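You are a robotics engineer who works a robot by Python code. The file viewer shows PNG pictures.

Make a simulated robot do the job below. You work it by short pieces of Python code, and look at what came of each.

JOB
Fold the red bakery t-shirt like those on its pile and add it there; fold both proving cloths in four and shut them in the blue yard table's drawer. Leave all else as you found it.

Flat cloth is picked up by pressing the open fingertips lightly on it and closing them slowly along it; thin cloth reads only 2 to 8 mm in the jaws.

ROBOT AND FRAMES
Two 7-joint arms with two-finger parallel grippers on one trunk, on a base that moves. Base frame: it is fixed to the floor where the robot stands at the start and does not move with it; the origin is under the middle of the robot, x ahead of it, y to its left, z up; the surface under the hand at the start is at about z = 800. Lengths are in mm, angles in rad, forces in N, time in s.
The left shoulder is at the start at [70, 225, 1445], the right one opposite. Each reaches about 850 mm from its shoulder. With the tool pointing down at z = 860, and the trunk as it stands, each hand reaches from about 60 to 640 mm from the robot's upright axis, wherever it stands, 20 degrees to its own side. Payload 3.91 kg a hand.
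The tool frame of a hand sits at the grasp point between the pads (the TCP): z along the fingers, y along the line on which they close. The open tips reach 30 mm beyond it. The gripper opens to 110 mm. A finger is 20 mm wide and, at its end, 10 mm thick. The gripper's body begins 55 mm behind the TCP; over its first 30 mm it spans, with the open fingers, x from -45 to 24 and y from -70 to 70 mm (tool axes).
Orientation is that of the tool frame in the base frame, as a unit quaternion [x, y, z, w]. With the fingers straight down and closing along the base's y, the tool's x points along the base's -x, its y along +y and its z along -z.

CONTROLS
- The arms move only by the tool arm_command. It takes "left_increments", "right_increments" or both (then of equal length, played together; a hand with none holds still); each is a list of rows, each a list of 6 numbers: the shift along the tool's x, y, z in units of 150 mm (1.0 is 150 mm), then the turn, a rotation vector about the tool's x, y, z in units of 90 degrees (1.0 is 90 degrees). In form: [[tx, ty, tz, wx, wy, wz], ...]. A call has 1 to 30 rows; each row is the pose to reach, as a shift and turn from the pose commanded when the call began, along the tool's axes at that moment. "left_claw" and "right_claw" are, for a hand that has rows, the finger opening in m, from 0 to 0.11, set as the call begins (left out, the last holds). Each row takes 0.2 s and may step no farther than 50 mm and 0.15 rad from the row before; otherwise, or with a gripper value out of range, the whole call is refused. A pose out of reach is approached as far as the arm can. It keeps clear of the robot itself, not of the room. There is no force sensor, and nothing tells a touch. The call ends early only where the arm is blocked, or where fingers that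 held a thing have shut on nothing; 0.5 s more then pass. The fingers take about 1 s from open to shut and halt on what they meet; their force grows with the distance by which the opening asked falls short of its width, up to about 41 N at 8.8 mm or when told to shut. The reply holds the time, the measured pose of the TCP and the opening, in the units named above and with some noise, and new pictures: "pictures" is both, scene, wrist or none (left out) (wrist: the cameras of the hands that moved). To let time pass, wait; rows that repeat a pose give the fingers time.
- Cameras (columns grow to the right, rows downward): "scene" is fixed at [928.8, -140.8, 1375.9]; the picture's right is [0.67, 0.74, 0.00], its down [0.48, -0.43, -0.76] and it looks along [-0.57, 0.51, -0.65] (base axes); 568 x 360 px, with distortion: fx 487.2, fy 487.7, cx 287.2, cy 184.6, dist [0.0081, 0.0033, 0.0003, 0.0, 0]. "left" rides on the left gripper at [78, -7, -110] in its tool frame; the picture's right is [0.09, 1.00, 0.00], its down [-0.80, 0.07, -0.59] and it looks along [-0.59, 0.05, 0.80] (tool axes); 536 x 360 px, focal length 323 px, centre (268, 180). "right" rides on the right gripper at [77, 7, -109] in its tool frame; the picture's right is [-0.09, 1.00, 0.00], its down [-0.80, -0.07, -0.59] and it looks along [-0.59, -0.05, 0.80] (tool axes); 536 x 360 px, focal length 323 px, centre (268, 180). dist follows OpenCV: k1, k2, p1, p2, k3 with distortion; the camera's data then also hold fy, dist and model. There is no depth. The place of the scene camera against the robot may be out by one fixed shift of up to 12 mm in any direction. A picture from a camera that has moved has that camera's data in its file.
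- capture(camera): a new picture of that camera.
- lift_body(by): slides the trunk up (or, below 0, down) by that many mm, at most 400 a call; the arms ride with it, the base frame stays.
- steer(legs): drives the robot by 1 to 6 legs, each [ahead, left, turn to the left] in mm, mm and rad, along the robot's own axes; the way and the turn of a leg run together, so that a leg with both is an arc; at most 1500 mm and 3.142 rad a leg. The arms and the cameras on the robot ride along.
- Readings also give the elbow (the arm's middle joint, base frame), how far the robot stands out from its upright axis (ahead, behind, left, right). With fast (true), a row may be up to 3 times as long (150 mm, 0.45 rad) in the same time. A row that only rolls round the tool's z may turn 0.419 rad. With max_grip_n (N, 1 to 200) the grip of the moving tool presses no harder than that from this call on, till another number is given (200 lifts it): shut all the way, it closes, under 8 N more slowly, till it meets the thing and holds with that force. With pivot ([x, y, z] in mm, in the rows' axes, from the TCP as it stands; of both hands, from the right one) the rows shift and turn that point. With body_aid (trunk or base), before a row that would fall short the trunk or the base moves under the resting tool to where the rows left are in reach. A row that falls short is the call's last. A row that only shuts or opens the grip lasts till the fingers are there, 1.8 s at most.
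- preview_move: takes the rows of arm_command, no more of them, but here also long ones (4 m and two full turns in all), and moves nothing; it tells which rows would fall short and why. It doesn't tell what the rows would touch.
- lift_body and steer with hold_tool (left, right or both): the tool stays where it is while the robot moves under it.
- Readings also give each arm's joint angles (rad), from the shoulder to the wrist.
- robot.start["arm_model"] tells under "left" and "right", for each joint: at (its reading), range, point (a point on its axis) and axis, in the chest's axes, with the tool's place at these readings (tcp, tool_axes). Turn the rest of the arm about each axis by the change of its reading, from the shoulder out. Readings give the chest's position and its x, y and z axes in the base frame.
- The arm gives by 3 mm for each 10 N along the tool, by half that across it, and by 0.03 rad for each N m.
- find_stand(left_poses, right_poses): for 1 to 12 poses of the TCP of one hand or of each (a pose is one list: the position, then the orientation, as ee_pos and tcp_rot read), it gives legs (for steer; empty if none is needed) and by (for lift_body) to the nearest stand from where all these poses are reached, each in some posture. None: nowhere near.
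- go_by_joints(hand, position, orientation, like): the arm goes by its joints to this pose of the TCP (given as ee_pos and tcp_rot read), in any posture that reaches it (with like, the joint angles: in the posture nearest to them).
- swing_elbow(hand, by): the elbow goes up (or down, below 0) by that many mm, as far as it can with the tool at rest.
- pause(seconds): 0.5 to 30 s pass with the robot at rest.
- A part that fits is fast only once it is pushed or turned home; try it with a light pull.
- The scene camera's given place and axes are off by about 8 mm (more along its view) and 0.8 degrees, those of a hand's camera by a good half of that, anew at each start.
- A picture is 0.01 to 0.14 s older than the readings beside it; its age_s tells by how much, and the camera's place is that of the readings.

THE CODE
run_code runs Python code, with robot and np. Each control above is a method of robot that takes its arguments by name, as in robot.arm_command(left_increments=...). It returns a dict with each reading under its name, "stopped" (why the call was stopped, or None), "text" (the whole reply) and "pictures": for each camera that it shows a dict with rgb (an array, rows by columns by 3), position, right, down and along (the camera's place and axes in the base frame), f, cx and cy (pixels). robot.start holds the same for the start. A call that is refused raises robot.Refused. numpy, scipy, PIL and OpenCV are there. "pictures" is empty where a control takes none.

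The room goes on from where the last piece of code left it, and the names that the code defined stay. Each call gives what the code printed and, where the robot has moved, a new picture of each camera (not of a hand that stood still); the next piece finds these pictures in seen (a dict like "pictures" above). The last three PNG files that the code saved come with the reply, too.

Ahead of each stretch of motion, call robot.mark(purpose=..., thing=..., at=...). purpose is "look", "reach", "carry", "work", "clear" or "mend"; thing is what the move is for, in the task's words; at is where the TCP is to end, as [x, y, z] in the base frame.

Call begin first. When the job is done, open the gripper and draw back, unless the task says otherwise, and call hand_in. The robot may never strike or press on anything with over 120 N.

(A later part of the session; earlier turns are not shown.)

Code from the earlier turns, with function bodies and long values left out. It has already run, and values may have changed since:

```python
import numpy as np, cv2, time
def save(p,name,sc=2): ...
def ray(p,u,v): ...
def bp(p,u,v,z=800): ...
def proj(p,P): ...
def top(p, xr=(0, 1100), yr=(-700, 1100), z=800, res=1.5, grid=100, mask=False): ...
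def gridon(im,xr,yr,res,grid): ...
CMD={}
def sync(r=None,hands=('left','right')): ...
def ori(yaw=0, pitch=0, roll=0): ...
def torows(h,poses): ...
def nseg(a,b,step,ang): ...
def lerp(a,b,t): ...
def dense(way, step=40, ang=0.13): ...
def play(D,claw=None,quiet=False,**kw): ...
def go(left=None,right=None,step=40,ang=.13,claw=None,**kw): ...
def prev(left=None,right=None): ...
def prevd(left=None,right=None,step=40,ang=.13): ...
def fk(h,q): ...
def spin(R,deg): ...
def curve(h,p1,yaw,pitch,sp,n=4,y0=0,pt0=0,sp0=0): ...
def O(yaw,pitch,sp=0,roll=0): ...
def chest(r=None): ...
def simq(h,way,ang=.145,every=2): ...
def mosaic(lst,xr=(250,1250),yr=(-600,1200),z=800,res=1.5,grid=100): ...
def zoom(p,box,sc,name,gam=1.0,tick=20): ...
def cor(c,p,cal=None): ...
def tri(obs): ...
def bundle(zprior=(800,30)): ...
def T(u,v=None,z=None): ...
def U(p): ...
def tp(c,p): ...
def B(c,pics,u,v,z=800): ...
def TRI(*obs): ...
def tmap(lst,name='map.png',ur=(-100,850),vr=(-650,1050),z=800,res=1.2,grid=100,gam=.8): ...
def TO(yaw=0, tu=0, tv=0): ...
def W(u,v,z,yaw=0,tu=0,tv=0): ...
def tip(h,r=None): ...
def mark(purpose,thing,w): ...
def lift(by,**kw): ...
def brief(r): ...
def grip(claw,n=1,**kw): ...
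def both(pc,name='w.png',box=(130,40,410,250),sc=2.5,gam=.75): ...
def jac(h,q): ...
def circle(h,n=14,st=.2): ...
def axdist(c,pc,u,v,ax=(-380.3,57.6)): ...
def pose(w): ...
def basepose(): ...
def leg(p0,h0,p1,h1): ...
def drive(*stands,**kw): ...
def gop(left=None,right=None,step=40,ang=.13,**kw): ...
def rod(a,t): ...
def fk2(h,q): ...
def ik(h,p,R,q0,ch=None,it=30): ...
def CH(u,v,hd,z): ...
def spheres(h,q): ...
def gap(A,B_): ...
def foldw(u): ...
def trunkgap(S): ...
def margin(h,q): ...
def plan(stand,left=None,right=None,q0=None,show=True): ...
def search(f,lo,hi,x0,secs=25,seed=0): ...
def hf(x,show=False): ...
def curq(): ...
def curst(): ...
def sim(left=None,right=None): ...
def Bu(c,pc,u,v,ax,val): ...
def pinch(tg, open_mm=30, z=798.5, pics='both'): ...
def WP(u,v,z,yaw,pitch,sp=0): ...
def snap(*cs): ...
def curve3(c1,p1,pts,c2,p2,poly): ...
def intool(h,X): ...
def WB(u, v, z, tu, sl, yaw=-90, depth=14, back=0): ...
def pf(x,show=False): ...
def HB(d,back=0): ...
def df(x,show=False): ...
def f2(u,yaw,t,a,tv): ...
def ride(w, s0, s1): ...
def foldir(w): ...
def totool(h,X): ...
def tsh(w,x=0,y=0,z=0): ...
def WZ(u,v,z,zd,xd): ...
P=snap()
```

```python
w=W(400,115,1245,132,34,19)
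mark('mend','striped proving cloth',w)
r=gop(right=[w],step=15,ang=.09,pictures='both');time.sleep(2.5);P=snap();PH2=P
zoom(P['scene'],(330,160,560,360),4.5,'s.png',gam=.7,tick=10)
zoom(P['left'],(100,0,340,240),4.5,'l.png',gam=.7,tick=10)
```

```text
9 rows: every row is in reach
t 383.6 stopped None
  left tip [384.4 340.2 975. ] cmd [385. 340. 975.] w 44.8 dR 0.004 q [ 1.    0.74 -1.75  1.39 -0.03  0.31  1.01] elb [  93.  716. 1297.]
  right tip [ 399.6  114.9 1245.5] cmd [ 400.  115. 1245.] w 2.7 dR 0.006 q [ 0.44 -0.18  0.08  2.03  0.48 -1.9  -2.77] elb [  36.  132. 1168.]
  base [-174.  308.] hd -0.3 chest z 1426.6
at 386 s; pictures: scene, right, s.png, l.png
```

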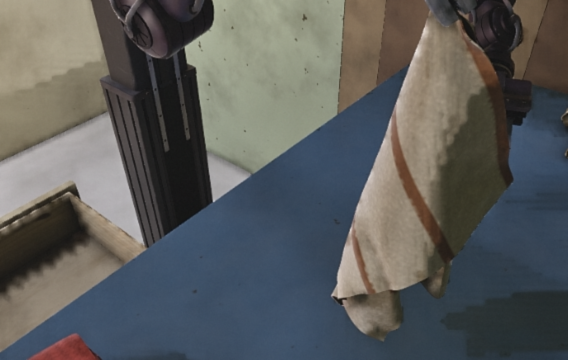

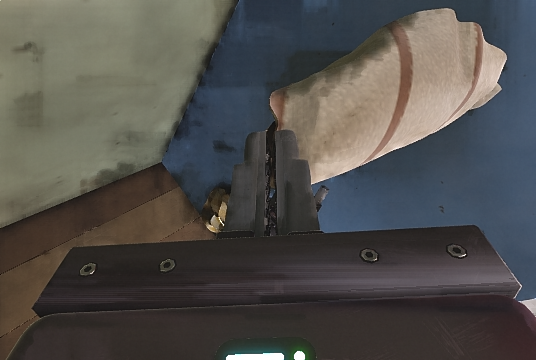

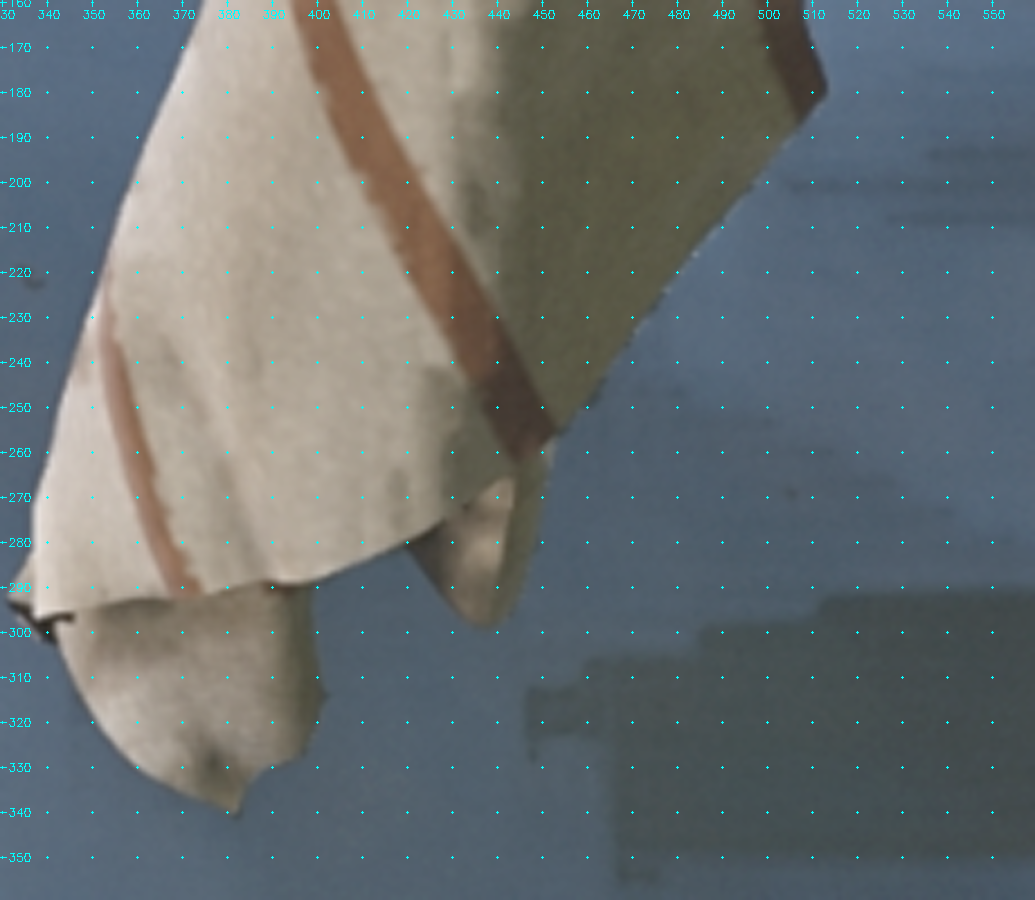

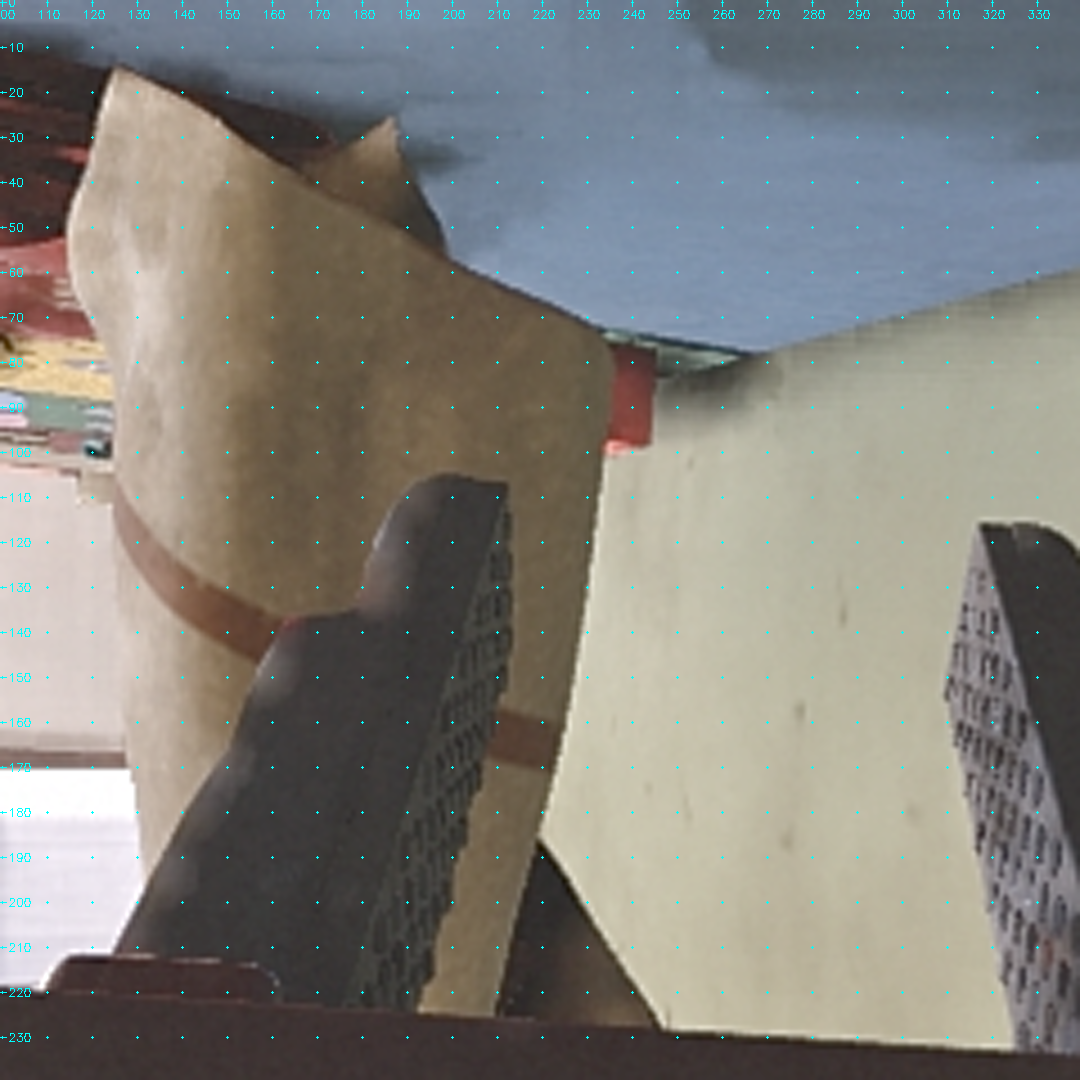

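```python
R12=[W(360,105,1180,120,32,16),W(320,220,1060,85,26,14),W(260,370,900,45,18,14),W(215,480,830,22,12,14)]
L12=[WZ(370,450,1000,(.35,-.6,-.7),(0,.5,-1)),W(350,580,1010,-90,15,-20),W(330,700,1010,-90,15,-5),W(330,740,1010,-90,15,0)]
sim(left=L12,right=R12);prevd(left=L12,right=R12);
```

```text
0 l [ 1.   0.7 -1.8  1.4 -0.   0.3  1. ] e0.00 elb[  90  710 1300] | r [ 0.5 -0.2  0.1  2.   0.5 -1.9 -2.8] e0.00 elb[  40  130 1170] gap 322 trunk 27 joint 22
1 l [ 1.2  1.  -1.9  1.6 -0.3  0.1  0.9] e0.00 elb[  70  770 1360] | r [ 0.2 -0.2  0.1  2.1  0.5 -1.8 -2.7] e0.00 elb[ -20  130 1140] gap 340 trunk 22 joint 29
2 l [ 1.5  1.1 -2.   1.6 -0.7  0.1  0.5] e0.00 elb[  50  790 1410] | r [-0.  -0.2 -0.3  2.   0.8 -1.5 -2. ] e0.00 elb[ -90  130 1130] gap 337 trunk 20 joint 36
3 l [ 1.6  1.2 -2.1  1.6 -0.8 -0.   0.4] e0.00 elb[  10  810 1420] | r [-0.2 -0.4 -0.4  1.5  0.6 -1.  -1.1] e0.00 elb[-130  200 1150] gap 288 trunk -24 joint 1
4 l [ 1.6  1.2 -2.1  1.6 -0.9 -0.1  0.3] e0.00 elb[  10  810 1420] | r [ 0.  -0.4 -0.6  1.   0.4 -0.9 -0.1] e0.00 elb[ -90  210 1160] gap 240 trunk -28 joint 0
18 rows: right hand would fall short: row 9, 12 (row 9: the arm would meet the robot's body; short by 38.0 mm and 0.122 rad; another posture of the arm reaches the last pose; with body_aid the robot looks for a place from which the rows are in reach)
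at 388 s; pictures: scene
```

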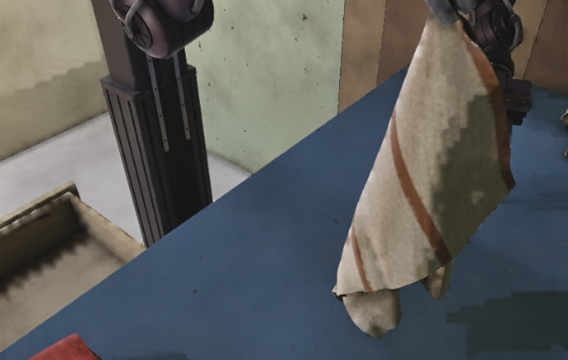

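```python
R12=[W(375,100,1185,110,36,2),W(330,215,1060,75,28,-8),W(265,365,900,42,18,-10),W(220,475,830,22,12,-8)]
sim(left=L12,right=R12);prevd(left=L12,right=R12);
```

```text
0 l [ 1.   0.7 -1.8  1.4 -0.   0.3  1. ] e0.00 elb[  90  710 1300] | r [ 0.5 -0.2  0.1  2.   0.5 -1.9 -2.8] e0.00 elb[  40  130 1170] gap 322 trunk 27 joint 22
1 l [ 1.2  1.  -1.9  1.6 -0.3  0.1  0.9] e0.00 elb[  70  770 1360] | r [ 0.2  0.1 -0.2  2.1  0.6 -1.7 -2.2] e0.00 elb[ -20   40 1140] gap 342 trunk 43 joint 45
2 l [ 1.5  1.1 -2.   1.6 -0.7  0.1  0.5] e0.00 elb[  50  790 1410] | r [ 0.4  0.4 -1.   1.9  0.8 -1.7 -1.1] e0.00 elb[  20  -10 1170] gap 304 trunk 78 joint 66
3 l [ 1.6  1.2 -2.1  1.6 -0.8 -0.   0.4] e0.00 elb[  10  810 1420] | r [ 0.3 -0.2 -1.1  1.2  1.  -1.4 -0.6] e0.00 elb[ -10  140 1150] gap 227 trunk 13 joint 29
4 l [ 1.6  1.2 -2.1  1.6 -0.9 -0.1  0.3] e0.00 elb[  10  810 1420] | r [ 0.5 -0.4 -1.2  0.7 -0.1 -1.2  0.9] e0.00 elb[  20  210 1190] gap 172 trunk -28 joint 0
19 rows: right hand would fall short: row 15, 17, 18, 19 (row 15: the arm would meet the robot's body; short by 9.0 mm and 0.017 rad; no clear posture reaches the last pose from here; it does with the base 71.0 mm ahead and 71.0 to the left; it does with the tool turned by [0.244, -0.07, 0.07] rad about the base axes; with body_aid the robot looks for a place from which the rows are in reach)
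at 388 s; pictures: scene
```

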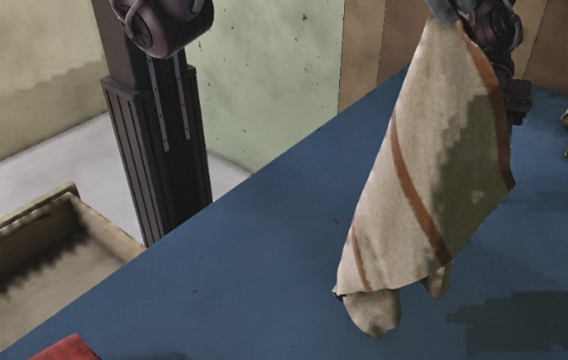

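```python
R12=[W(370,80,1185,110,36,2),W(325,190,1060,75,28,-8),W(260,340,900,42,18,-2),W(215,445,832,22,12,14)]
L12=[WZ(370,450,1000,(.35,-.6,-.7),(0,.5,-1)),W(340,560,1000,-90,15,-20),W(300,660,990,-90,15,-10),W(270,720,980,-90,15,-8)]
_,wm=sim(left=L12,right=R12)
if wm>0:
    mark('mend','striped proving cloth',R12[-1])
    r=gop(left=L12,right=R12,step=30,pictures='both');P=r['pictures']
    zoom(P['scene'],(280,90,520,290),4.5,'s.png',gam=.7,tick=20)
```

```text
0 l [ 1.   0.7 -1.8  1.4 -0.   0.3  1. ] e0.00 elb[  90  710 1300] | r [ 0.5 -0.2  0.1  2.   0.5 -1.9 -2.8] e0.00 elb[  40  130 1170] gap 322 trunk 27 joint 22
1 l [ 1.2  1.  -1.9  1.6 -0.3  0.1  0.9] e0.00 elb[  70  770 1360] | r [ 0.2  0.1 -0.1  2.1  0.6 -1.7 -2.3] e0.00 elb[ -30   50 1140] gap 350 trunk 42 joint 43
2 l [ 1.5  1.1 -2.   1.7 -0.7  0.1  0.6] e0.00 elb[  50  790 1410] | r [ 0.4  0.4 -0.9  1.9  0.8 -1.7 -1.2] e0.00 elb[   0  -30 1170] gap 310 trunk 77 joint 70
3 l [ 1.5  1.3 -2.1  1.7 -0.7 -0.   0.4] e0.00 elb[   0  810 1410] | r [ 0.1 -0.1 -0.9  1.4  0.9 -1.3 -0.8] e0.00 elb[ -60  130 1130] gap 244 trunk 24 joint 44
4 l [ 1.5  1.4 -2.1  1.7 -0.7 -0.   0.3] e0.00 elb[ -40  820 1420] | r [-0.1 -0.4 -0.6  1.2  0.4 -1.  -0.3] e0.00 elb[-110  200 1150] gap 230 trunk -24 joint 3
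at 388 s; pictures: none, as the robot has not moved
```

```python
for e in [(215,445,832,22,12,14),(235,440,835,22,0,22),(240,430,835,22,-5,15)]:
    R12[-1]=W(*e);R12[-2]=W(270,330,900,42,10,4)
    _,wm=plan(curst(),[CMD['left']]+L12,[CMD['right']]+R12,curq(),show=False);print(e,wm);prevd(left=L12,right=R12,step=30)
```

```text
(215, 445, 832, 22, 12, 14) -24.34820218872295
23 rows: right hand would fall short: row 18 (row 18: the arm would meet the robot's body; short by 25.0 mm and 0.087 rad; another posture of the arm reaches the last pose; with body_aid the robot looks for a place from which the rows are in reach)
(235, 440, 835, 22, 0, 22) -25.782053971253674
23 rows: right hand would fall short: row 18 (row 18: the arm would meet the robot's body; short by 25.0 mm and 0.087 rad; another posture of the arm reaches the last pose; with body_aid the robot looks for a place from which the rows are in reach)
(240, 430, 835, 22, -5, 15) -25.226521208472036
22 rows: right hand would fall short: row 18, 22 (row 18: the arm would meet the robot's body; short by 25.0 mm and 0.087 rad; another posture of the arm reaches the last pose; with body_aid the robot looks for a place from which the rows are in reach)
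at 388 s; pictures: scene
```

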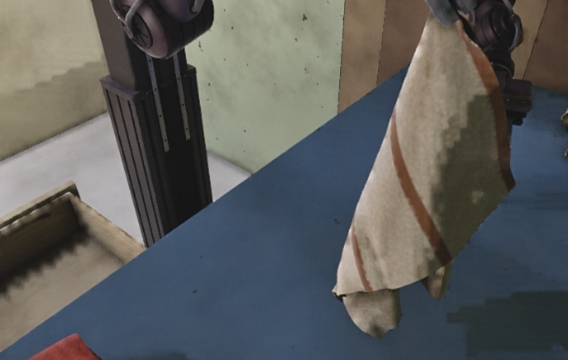

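```python
def path(x):return [W(370,80,1185,x[0],x[1],x[2]),W(330,185,1060,x[3],x[4],x[5]),W(275,330,900,x[6],x[7],x[8]),W(x[9],435,832,x[10],x[11],x[12])]
def f(x): return plan(curst(),None,[CMD['right']]+path(x),curq(),show=False)[1]
lo=[70,25,-25, 40,10,-30, 15,-5,-25, 215,5,-10,-10]
hi=[125,50,20, 100,45,20, 70,35,25, 280,35,30,30]
x0=[110,36,2,75,28,-8,42,18,-2,235,22,12,14]
xs=search(f,lo,hi,x0,secs=15)
R12=path(xs);sim(left=L12,right=R12);prevd(left=L12,right=R12,step=30);
```

```text
1389 tries [ 85.5  40.9 -14.4  43.7  42.2 -10.3  22.3  33.6 -10.3 268.7  33.3  24.9  28.1] 22.3
0 l [ 1.   0.7 -1.8  1.4 -0.   0.3  1. ] e0.00 elb[  90  710 1300] | r [ 0.5 -0.2  0.1  2.   0.5 -1.9 -2.8] e0.00 elb[  40  130 1170] gap 322 trunk 27 joint 22
1 l [ 1.2  1.  -1.9  1.6 -0.3  0.1  0.9] e0.00 elb[  70  770 1360] | r [ 0.4  0.6 -0.7  2.1  0.7 -1.7 -1.5] e0.00 elb[   0  -80 1200] gap 337 trunk 39 joint 47
2 l [ 1.5  1.1 -2.   1.7 -0.7  0.1  0.6] e0.00 elb[  50  790 1410] | r [ 0.5  0.6 -1.3  2.   1.  -1.5 -0.5] e0.00 elb[  30  -70 1200] gap 297 trunk 99 joint 34
3 l [ 1.5  1.3 -2.1  1.7 -0.7 -0.   0.4] e0.00 elb[   0  810 1410] | r [ 0.3  0.  -1.3  1.3  1.  -1.2 -0.1] e0.00 elb[ -10   90 1140] gap 235 trunk 51 joint 44
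4 l [ 1.5  1.4 -2.1  1.7 -0.7 -0.   0.3] e0.00 elb[ -40  820 1410] | r [ 0.  -0.1 -0.7  1.2 -0.1 -0.6  0.2] e0.00 elb[ -80  120 1130] gap 245 trunk 31 joint 47
27 rows: every row is in reach
at 388 s; pictures: scene
```

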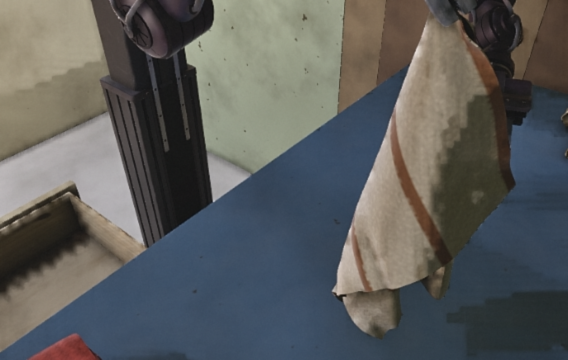

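```python
R12=[W(360,80,1185,92,41,-12),W(320,185,1060,50,42,-10),W(265,330,900,24,33,-10),W(240,435,832,28,24,26)]
mark('mend','striped proving cloth',R12[-1])
r=gop(left=L12,right=R12,step=30,pictures='both');P=r['pictures']
zoom(P['scene'],(280,90,520,290),4.5,'s.png',gam=.7,tick=20)
```

```text
25 rows: every row is in reach
t 393.1 stopped None
  left tip [269.4 721.2 979.9] cmd [270. 720. 980.] w 44.8 dR 0.006 q [ 1.46  1.43 -2.01  1.74 -0.74 -0.04  0.27] elb [ -45.  825. 1412.]
  right tip [239.  435.9 832.5] cmd [240. 435. 832.] w 3.0 dR 0.003 q [-0.04 -0.07 -0.7   1.29 -0.01 -0.69  0.19] elb [-107.  115. 1129.]
  base [-174.  308.] hd -0.3 chest z 1427.1
at 393 s; pictures: scene, right, left, s.png
```

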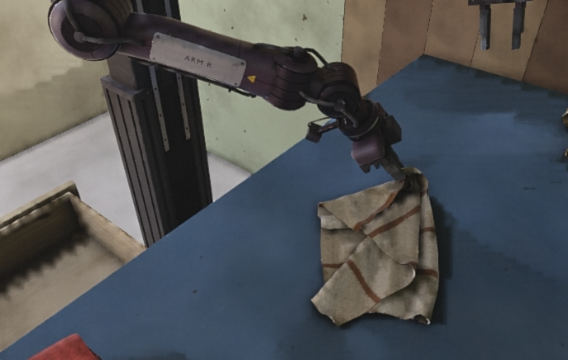

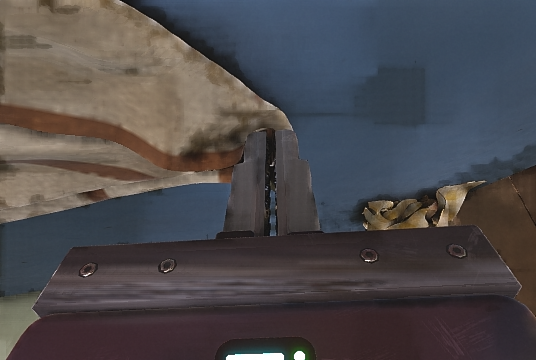

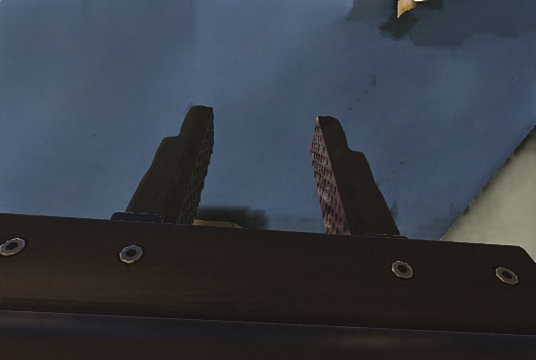

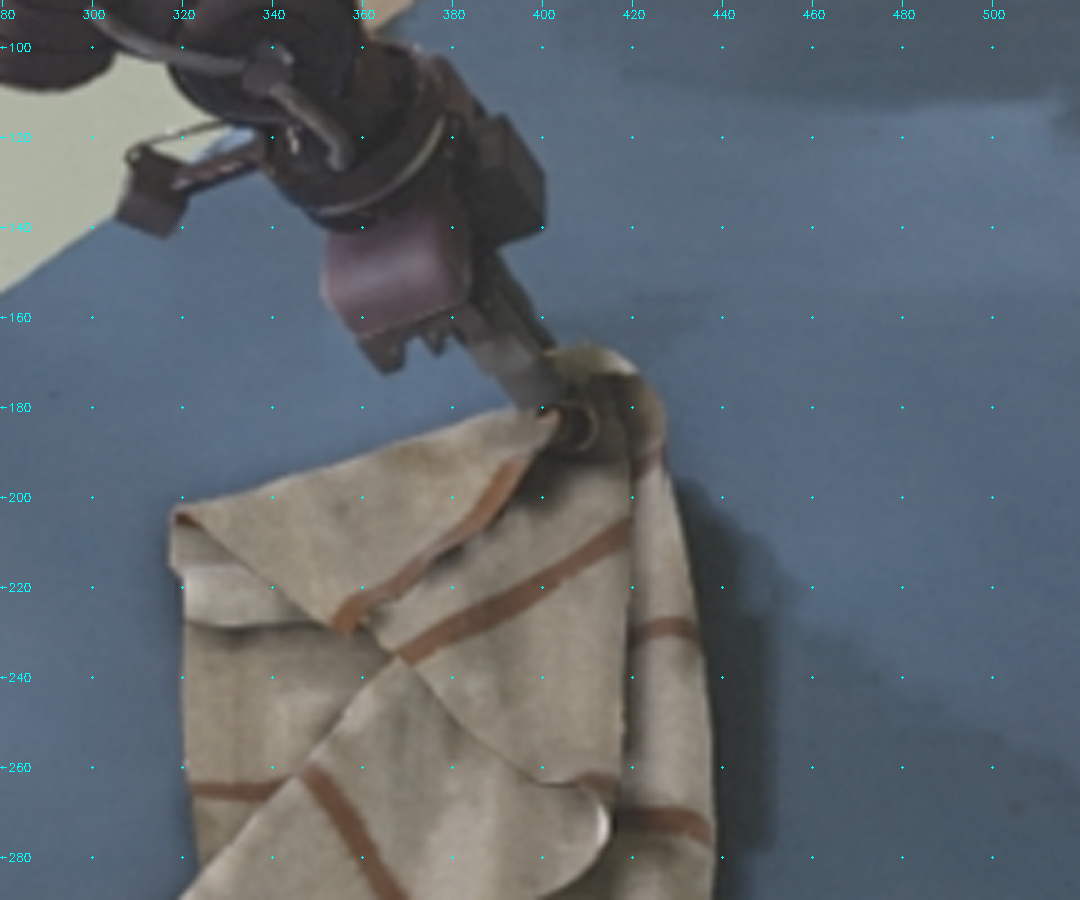

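```python
def avg(c,n=6):
    ps=[snap(c)[c] for i in range(n)];p=dict(ps[-1]);p['rgb']=np.mean([q['rgb'].astype(float) for q in ps],0).astype(np.uint8);return p
P={'scene':avg('scene')};PS1=P
zoom(P['scene'],(295,155,465,340),6,'s.png',gam=.75,tick=10)
tmap([('scene',P)],'m.png',ur=(80,500),vr=(50,520),z=810,res=.45,grid=50,gam=.75)
```

```text
at 393 s; pictures: s.png, m.png
```

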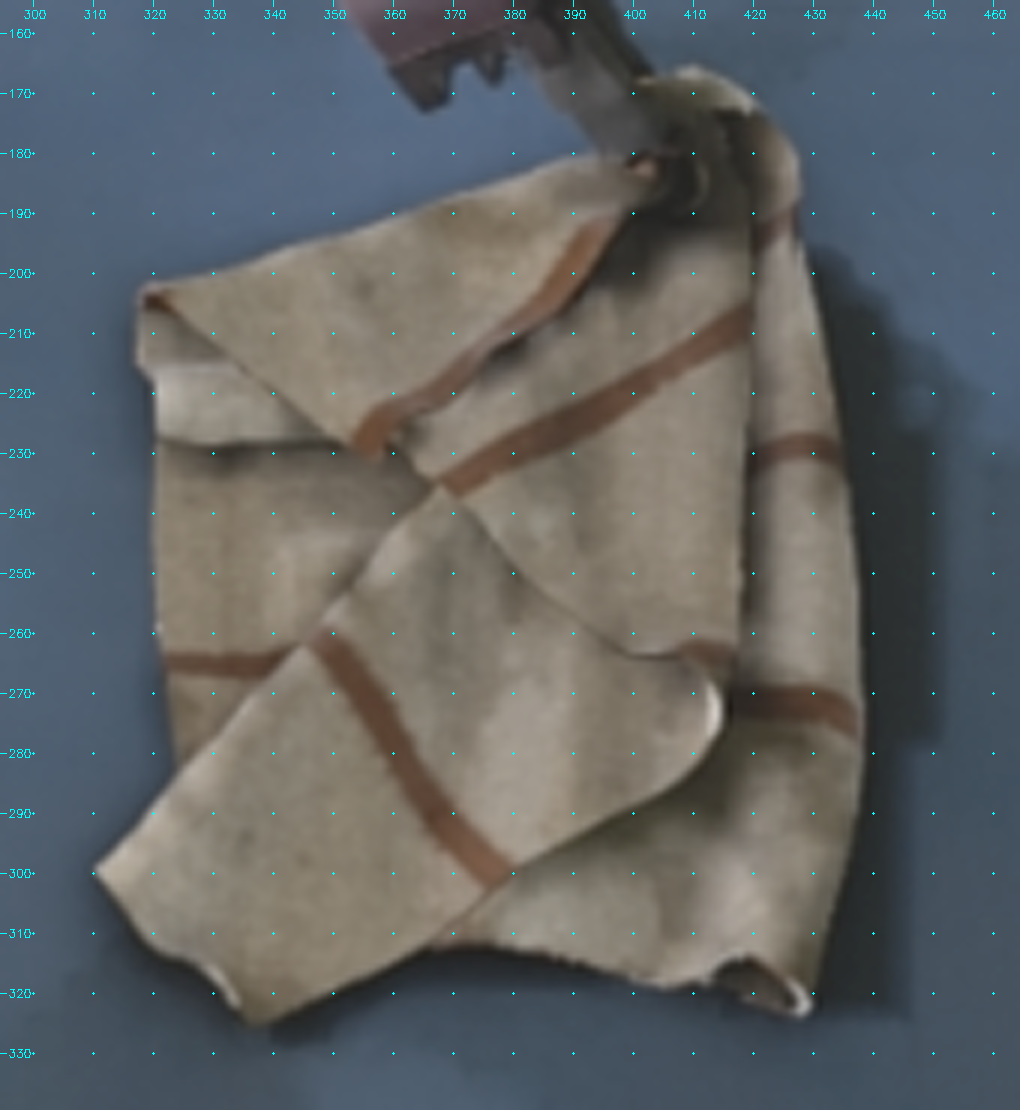

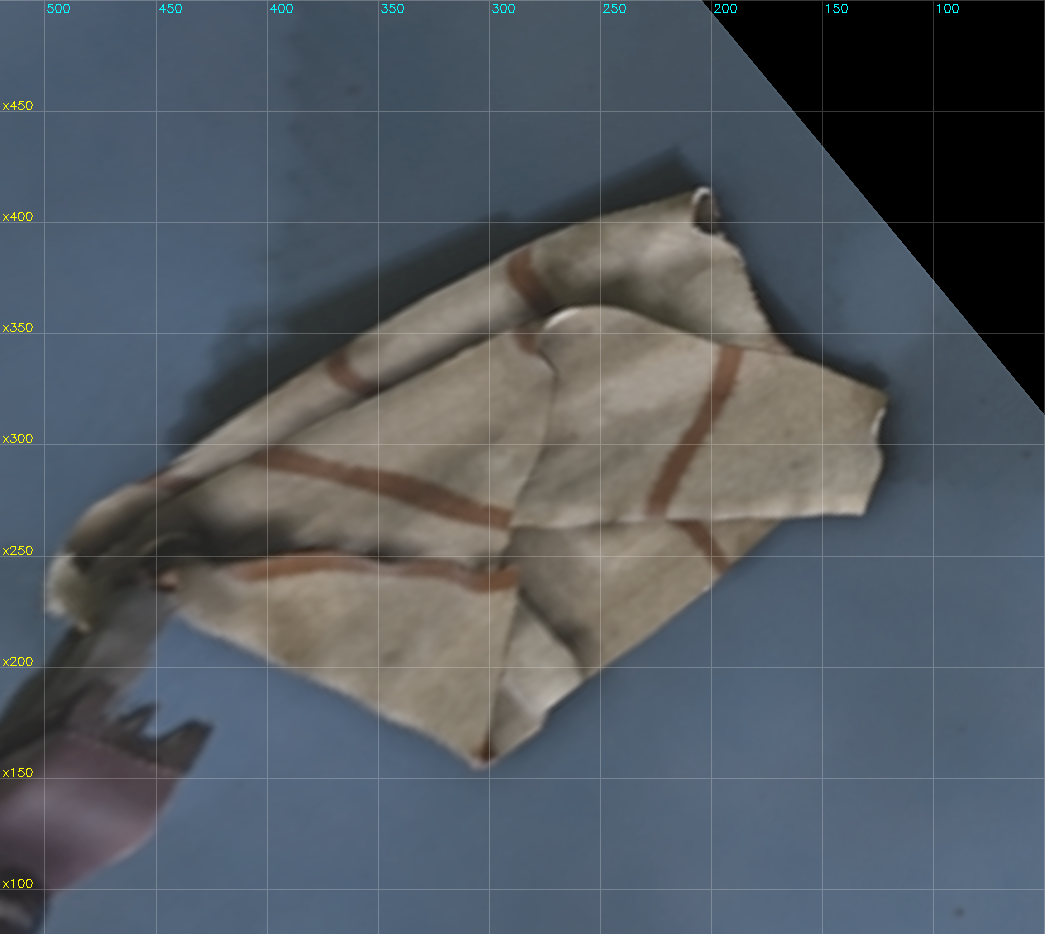

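```python
R13=[W(222,410,885,28,24,26),W(300,290,900,60,22,10),W(385,205,865,100,16,0)]
L13=[W(265,690,975,-88,15,-8),W(255,580,930,-70,12,-8),W(240,460,880,-50,8,-6)]
_,wm=sim(left=L13+[W(250,440,805,-50,5,-5)],right=R13+[W(398,208,803,100,12,0)])
prevd(left=L13+[W(250,440,805,-50,5,-5)],right=R13+[W(398,208,803,100,12,0)]);
```

```text
0 l [ 1.5  1.4 -2.   1.7 -0.7 -0.   0.3] e0.00 elb[ -40  820 1410] | r [-0.  -0.1 -0.7  1.3 -0.  -0.7  0.2] e0.00 elb[-100  120 1130] gap 263 trunk 32 joint 48
1 l [ 1.4  1.4 -2.   1.8 -0.7 -0.1  0.4] e0.00 elb[ -30  820 1410] | r [-0.1  0.  -0.7  1.6 -0.  -0.8  0.2] e0.00 elb[-140   90 1130] gap 247 trunk 50 joint 62
2 l [ 1.3  1.1 -2.   1.8 -0.7 -0.3  0.9] e0.00 elb[  30  790 1380] | r [ 0.1  0.2 -0.6  1.6 -0.3 -1.1 -0.1] e0.00 elb[ -60   30 1140] gap 223 trunk 58 joint 72
3 l [ 1.1  0.7 -1.9  1.7 -0.8 -0.4  1.5] e0.00 elb[ 110  720 1330] | r [ 0.5  0.2 -0.7  1.1 -0.6 -1.  -0.5] e0.00 elb[  40   20 1170] gap 197 trunk 70 joint 91
4 l [ 1.   0.5 -1.9  1.3 -0.7 -0.3  1.5] e0.00 elb[ 120  660 1280] | r [ 0.6  0.1 -0.8  0.7 -0.5 -0.9 -0.6] e0.00 elb[  80   70 1190] gap 174 trunk 57 joint 31
16 rows: every row is in reach
at 393 s; pictures: scene
```

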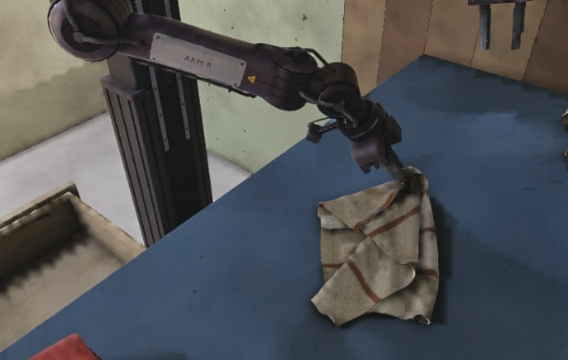

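```python
mark('mend','striped proving cloth',R13[-1])
grip({'right':.036},quiet=True)
r=gop(left=L13,right=R13,step=35,claw={'left':.04},pictures='both');P=snap();PS2=P
zoom(P['scene'],(330,130,480,340),5,'s.png',gam=.75,tick=10)
zoom(P['left'],(130,0,430,240),3.5,'l.png',gam=.7)
zoom(P['right'],(130,0,430,240),3.5,'r.png',gam=.7)
```

```text
14 rows: every row is in reach
t 398.2 stopped None
  left tip [240.1 460.5 879.8] cmd [240. 460. 880.] w 39.7 dR 0.001 q [ 1.17  0.74 -1.95  1.7  -0.76 -0.42  1.53] elb [ 107.  719. 1329.]
  right tip [385.9 205.8 865. ] cmd [385. 205. 865.] w 35.9 dR 0.004 q [ 0.47  0.24 -0.7   1.14 -0.64 -1.04 -0.51] elb [  39.   21. 1172.]
  base [-174.  308.] hd -0.3 chest z 1427.3
at 398 s; pictures: scene, right, left, s.png, l.png, r.png
```

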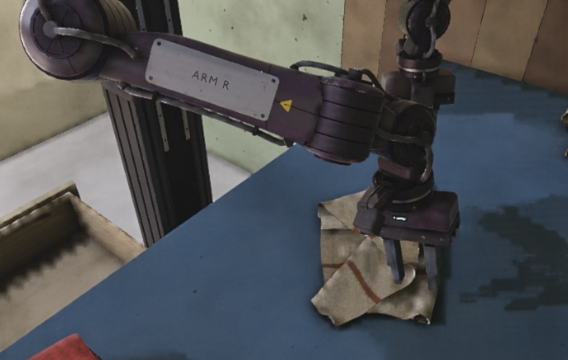

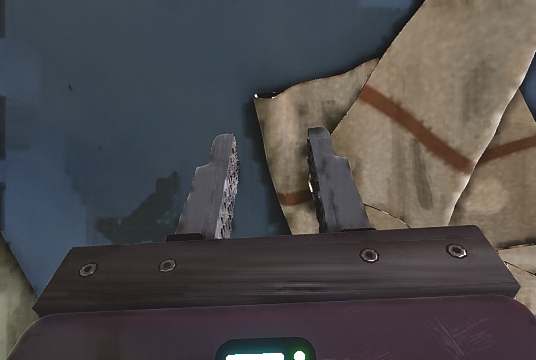

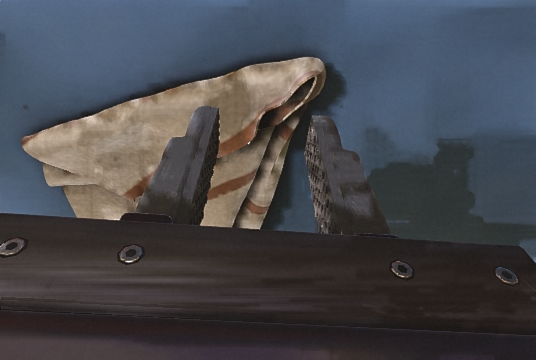

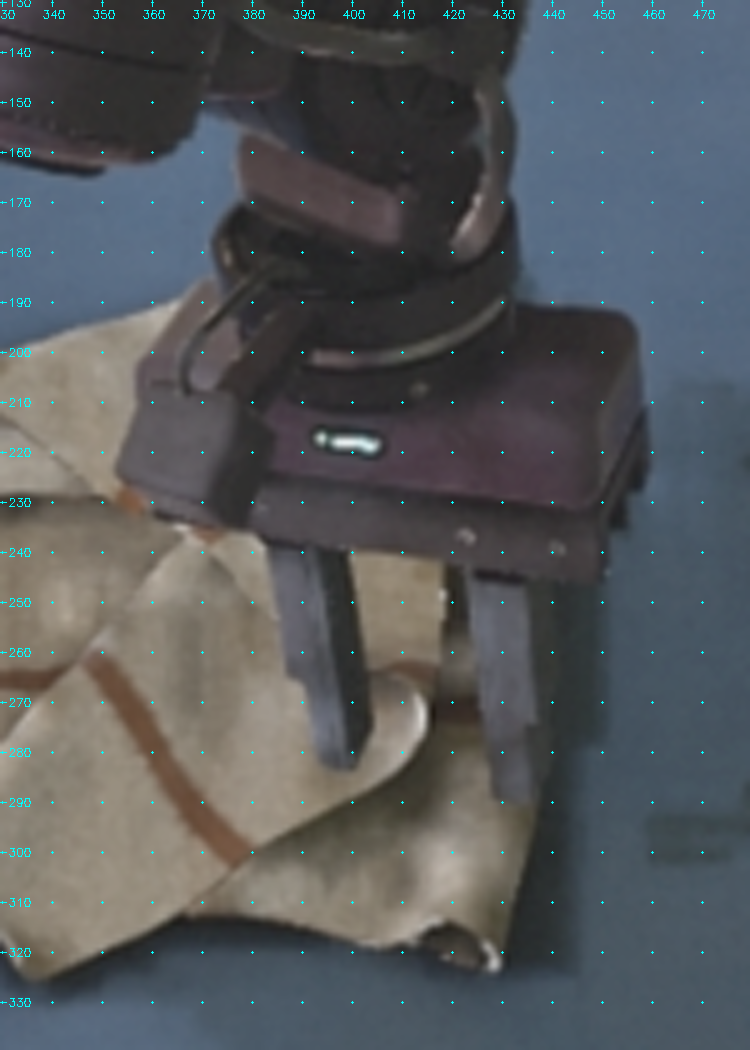

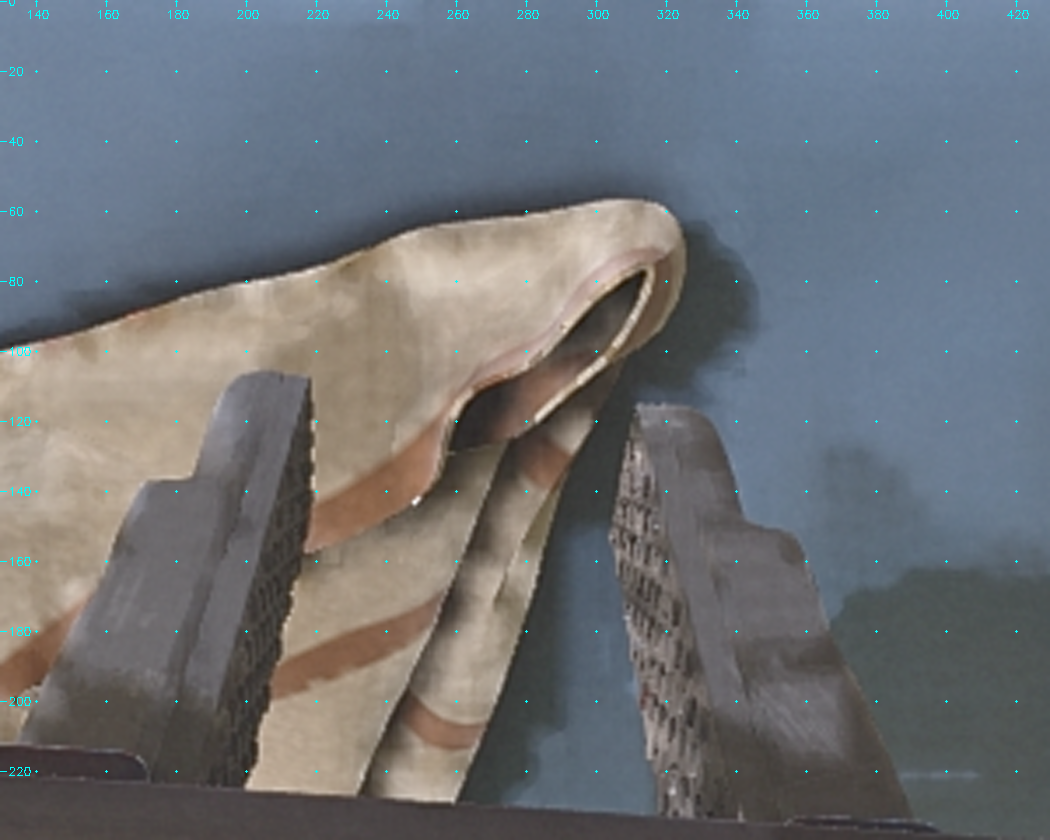

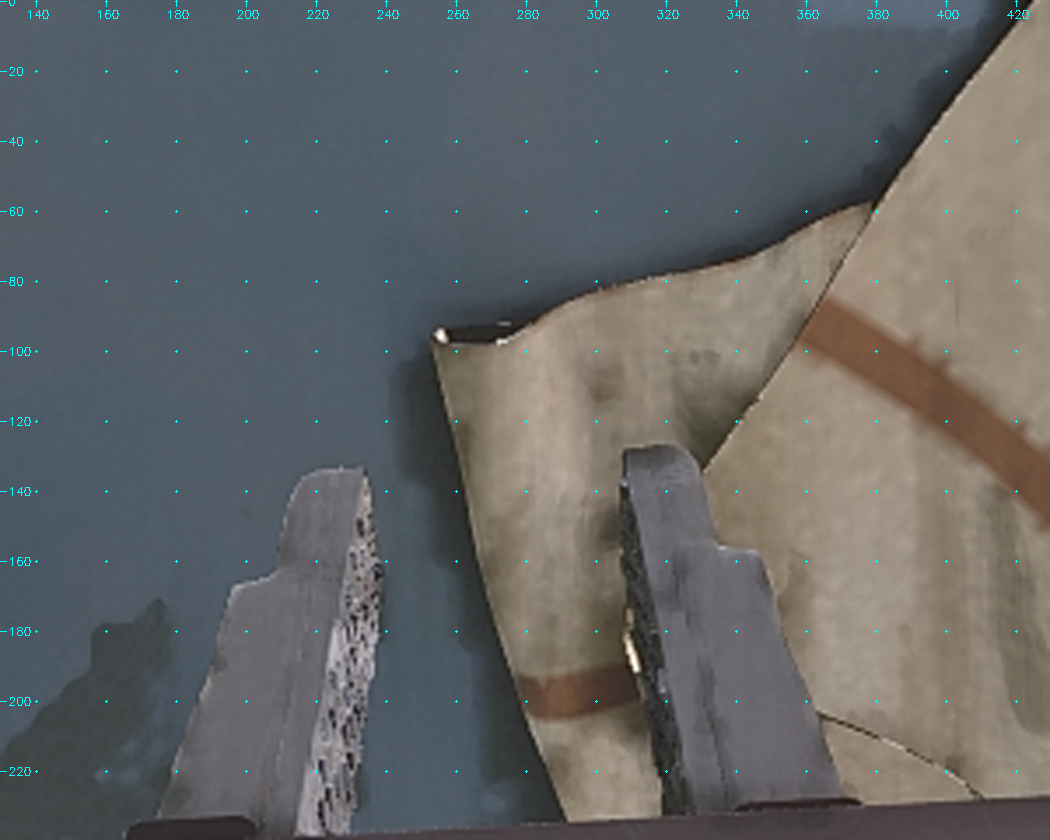

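```python
print(TRI(('right',P,254,96),('scene',P,429,323)))
print(TRI(('right',P,280,200),('scene',PS1,438,276)))
print([B('right',P,*b,805) for b in [(300,82),(340,74)]])
for b in [(315,76),(265,118),(250,143),(283,120),(322,65)]:
    print(b,[B('left',P,*b,z) for z in (810,830,850)])
```

```text
(array([414.9, 205.3, 806.8]), np.float64(0.2))
(array([387.1, 290.3, 804.7]), np.float64(0.1))
[array([385.1, 190.4, 805. ]), array([361.3, 181. , 805. ])]
(315, 76) [array([272.5, 476.7, 810. ]), array([261.9, 481.9, 830. ]), array([251.4, 487.1, 850. ])]
(265, 118) [array([272.6, 431.3, 810. ]), array([262. , 441.3, 830. ]), array([251.5, 451.3, 850. ])]
(250, 143) [array([280.8, 407.1, 810. ]), array([269.3, 419.6, 830. ]), array([257.9, 432.2, 850. ])]
(283, 120) [array([283.1, 439.1, 810. ]), array([271.4, 448.3, 830. ]), array([259.7, 457.4, 850. ])]
(322, 65) [array([269.8, 484.5, 810. ]), array([259.5, 488.8, 830. ]), array([249.2, 493.2, 850. ])]
at 398 s; pictures: none, as the robot has not moved
```

```python
L14=[W(256,482,885,-92,0,-10)];R14=[W(394,214,830,106,7,2)]
sim(left=L14+[W(255,474,822,-92,0,-10),W(330,500,1000,-180,10,-20),W(430,470,1130,-270,15,-35)],right=R14+[W(397,214,802,106,7,2),W(420,190,1000,95,20,5),W(430,150,1130,90,28,8)])
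mark('mend','striped proving cloth',L14[-1])
r=gop(left=L14,right=R14,step=20,pictures='both');P=r['pictures'];PS3=P
zoom(P['left'],(180,40,380,200),5,'l.png',gam=.7,tick=10)
```

```text
0 l [ 1.2  0.7 -1.9  1.7 -0.8 -0.4  1.5] e0.00 elb[ 110  720 1330] | r [ 0.5  0.2 -0.7  1.1 -0.6 -1.  -0.5] e0.00 elb[  40   20 1170] gap 197 trunk 71 joint 94
1 l [ 1.3  0.7 -2.1  1.6 -0.7 -0.1  0.8] e0.00 elb[ 120  710 1360] | r [ 0.7  0.1 -0.6  0.7 -0.7 -0.9 -0.7] e0.00 elb[  90   70 1200] gap 208 trunk 57 joint 33
2 l [ 1.2  0.6 -2.1  1.3 -0.6 -0.   0.7] e0.00 elb[ 130  680 1320] | r [ 0.7  0.  -0.7  0.5 -0.6 -0.8 -0.8] e0.00 elb[ 100   90 1210] gap 216 trunk 51 joint 1
3 l [ 1.8  0.8 -2.4  1.7 -0.5  0.1 -0.7] e0.00 elb[ 110  740 1460] | r [ 0.5  0.2 -0.3  1.3 -1.1 -1.2 -0.3] e0.00 elb[  50   30 1180] gap 212 trunk 59 joint 37
4 l [ 2.   0.7 -2.5  1.5 -0.2  0.5 -2. ] e0.00 elb[ 110  720 1510] | r [ 0.5 -0.3  0.4  1.6 -1.4 -1.7 -0.5] e0.00 elb[  60  150 1190] gap 247 trunk 20 joint -6
6 rows: every row is in reach
t 400.6 stopped None
  left tip [255.6 482.6 884. ] cmd [256. 482. 885.] w 39.7 dR 0.002 q [ 1.32  0.72 -2.1   1.58 -0.74 -0.09  0.8 ] elb [ 124.  713. 1358.]
  right tip [394.9 215.4 830. ] cmd [394. 214. 830.] w 35.9 dR 0.001 q [ 0.64  0.08 -0.65  0.72 -0.72 -0.95 -0.67] elb [  83.   66. 1196.]
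  base [-174.  308.] hd -0.3 chest z 1427.0
at 401 s; pictures: scene, right, left, l.png
```

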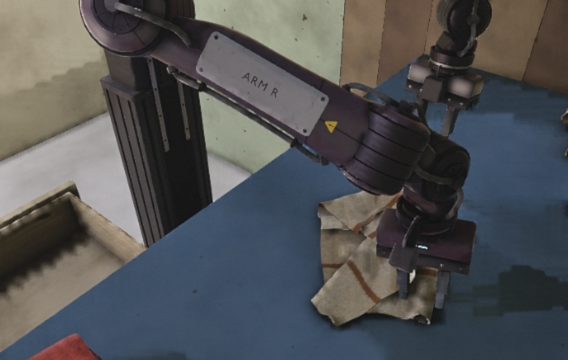

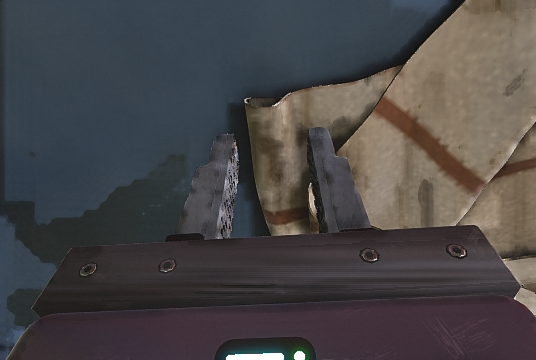

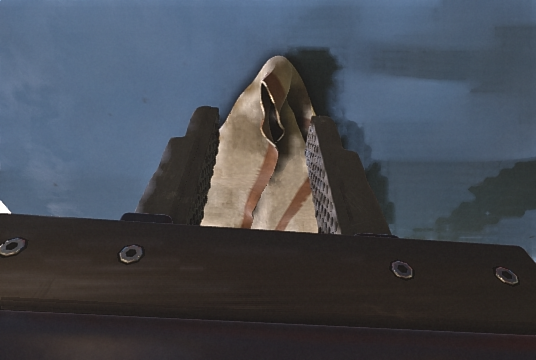

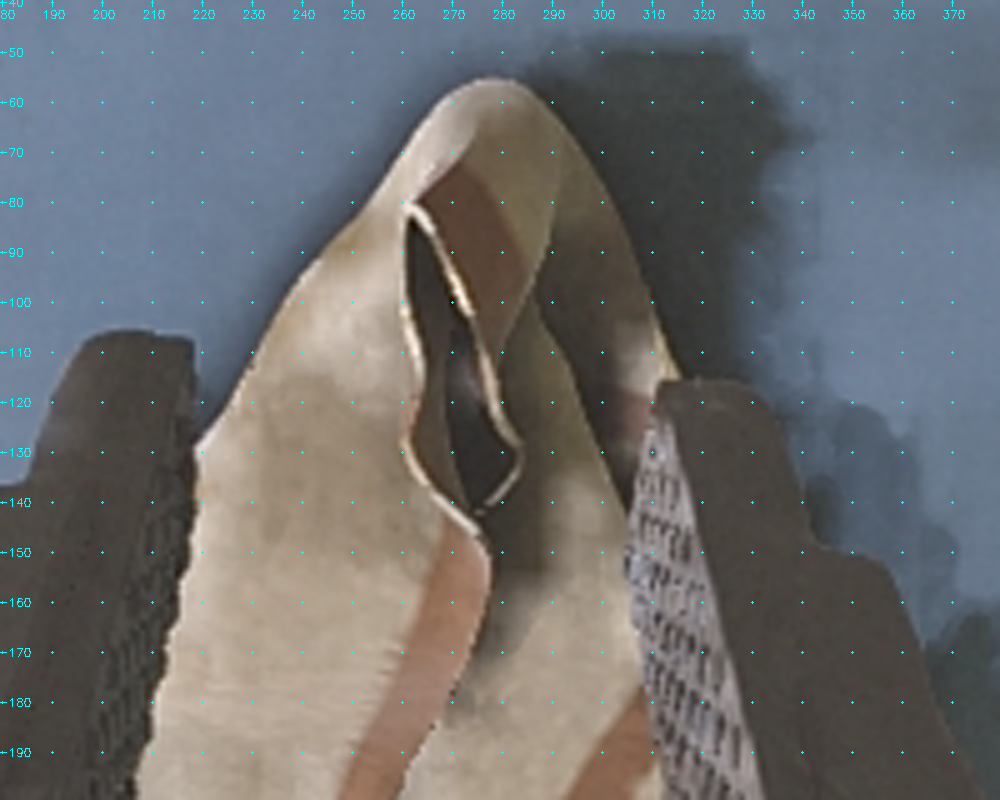

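```python
for a,b in [((315,76),(262,81)),((283,120),(283,130)),((264,112),(260,128)),((250,143),(277,160))]:
    print(TRI(('left',PS2,*a),('left',PS3,*b)))
```

```text
(array([253.9, 485.9, 845. ]), np.float64(0.2))
(array([268. , 450.4, 838.2]), np.float64(2.9))
(array([254.3, 448.2, 837.6]), np.float64(0.6))
(array([266.5, 422.4, 836.8]), np.float64(2.1))
at 401 s; pictures: none, as the robot has not moved
```

```python
L15=[W(256,476,850,-92,0,-15),W(256,470,826,-92,0,-15)];R15=[W(396,214,814,106,7,2),W(396.5,214,802.5,106,7,2)]
mark('mend','striped proving cloth',L15[-1])
gop(left=L15,right=R15,step=[18,12])
r=grip({'left':0,'right':0},max_grip_n=7.5,pictures='both');P=r['pictures'];both(P)
```

```text
5 rows: every row is in reach
t 402.6 stopped None
  left tip [255.6 471.2 826.6] cmd [256. 470. 826.] w 39.7 dR 0.003 q [ 1.16  0.65 -2.09  1.38 -0.58  0.    0.7 ] elb [ 121.  696. 1319.]
  right tip [398.1 215.6 805.9] cmd [396.5 214.  802.5] w 35.9 dR 0.007 q [ 0.7   0.02 -0.68  0.51 -0.62 -0.86 -0.77] elb [  96.   86. 1208.]
  base [-174.  308.] hd -0.3 chest z 1427.0
t 405.4 stopped None
  left tip [256.1 470.9 826.5] cmd [256. 470. 826.] w 2.7 dR 0.007 q [ 1.16  0.65 -2.08  1.39 -0.58 -0.01  0.7 ] elb [ 120.  697. 1319.]
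  right tip [398.4 216.1 803.9] cmd [396.5 214.  802.5] w 2.7 dR 0.006 q [ 0.7   0.02 -0.69  0.51 -0.61 -0.85 -0.77] elb [  96.   87. 1208.]
  base [-174.  308.] hd -0.3 chest z 1427.0
at 405 s; pictures: scene, right, left, w.png
```

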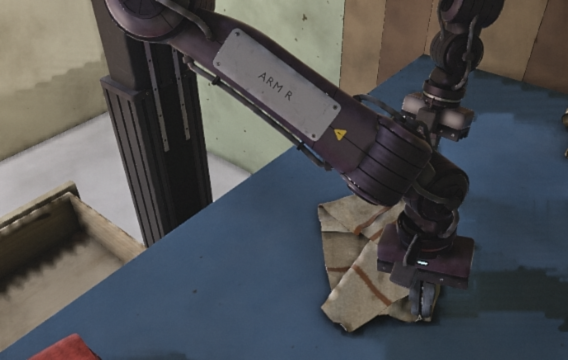

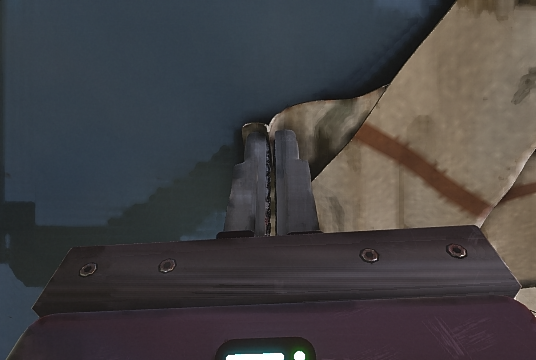

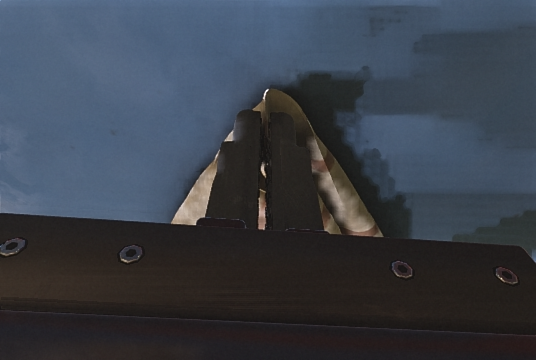

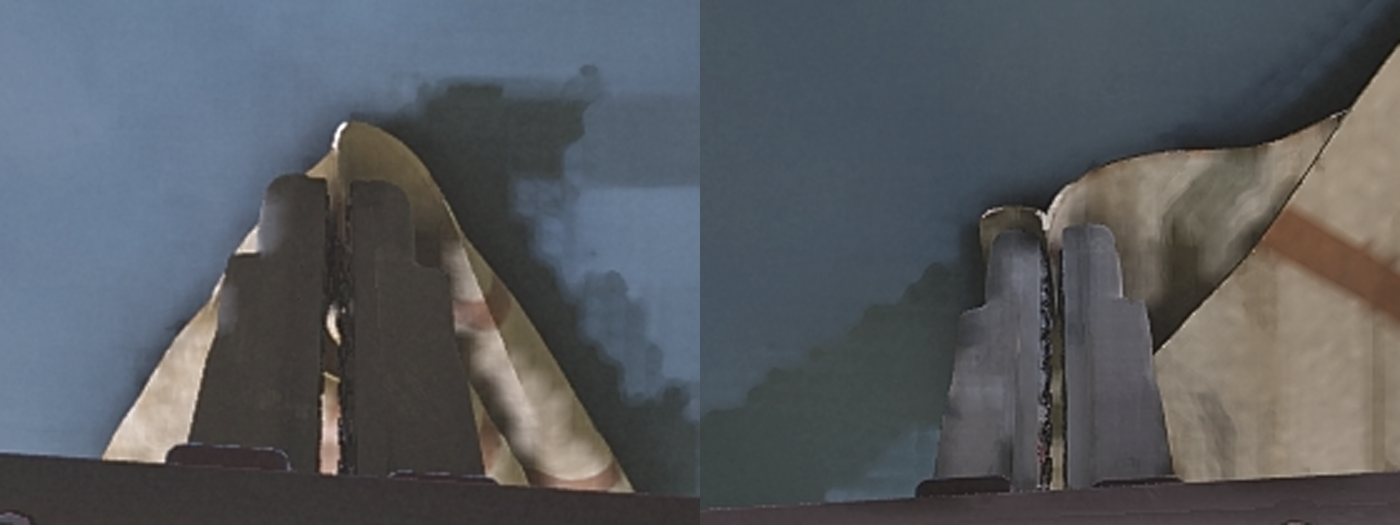

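```python
R16=[W(380,208,822,105,4,2),W(352,198,810,104,-1,3)]
sim(right=R16+[W(360,200,800,104,-3,3)])
mark('mend','striped proving cloth',R16[-1])
gop(right=R16,step=15,quiet=True)
r=play({'right':[W(352,198,814,104,-1,3),W(353,198,820,104,-1,3),W(355,199,828,104,-2,3),W(357,199,835,104,-2,3)][0:1]},{'right':.046},quiet=True,max_grip_n=200)
r=gop(right=[W(358,199,835,104,-2,3)],step=15,pictures='both');P=r['pictures']
zoom(P['right'],(180,40,380,200),5,'r.png',gam=.7,tick=10)
zoom(P['scene'],(340,250,440,340),8,'s.png',gam=.7,tick=10)
```

```text
0 r [ 0.7  0.  -0.7  0.5 -0.6 -0.8 -0.8] e0.00 elb[ 100   90 1210] gap 999 trunk 51 joint 3
1 r [ 0.7  0.1 -0.6  0.6 -0.8 -0.9 -0.7] e0.00 elb[  90   70 1200] gap 999 trunk 57 joint 28
2 r [ 0.6  0.1 -0.6  0.6 -0.8 -1.  -0.6] e0.00 elb[  80   70 1200] gap 999 trunk 58 joint 24
3 r [ 0.7 -0.  -0.5  0.4 -0.7 -0.9 -0.8] e0.00 elb[ 110   90 1220] gap 999 trunk 51 joint -12
4 rows: every row is in reach
2 rows: every row is in reach
t 409.1 stopped None
  left tip [256.3 471.  826.3] cmd [256. 470. 826.] w 2.7 dR 0.004 q [ 1.16  0.65 -2.08  1.39 -0.58 -0.01  0.7 ] elb [ 120.  697. 1319.]
  right tip [358.5 200.4 835.8] cmd [358. 199. 835.] w 45.9 dR 0.006 q [ 0.63  0.09 -0.51  0.71 -0.95 -1.06 -0.56] elb [  81.   64. 1195.]
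  base [-174.  308.] hd -0.3 chest z 1427.0
at 409 s; pictures: scene, right, r.png, s.png
```

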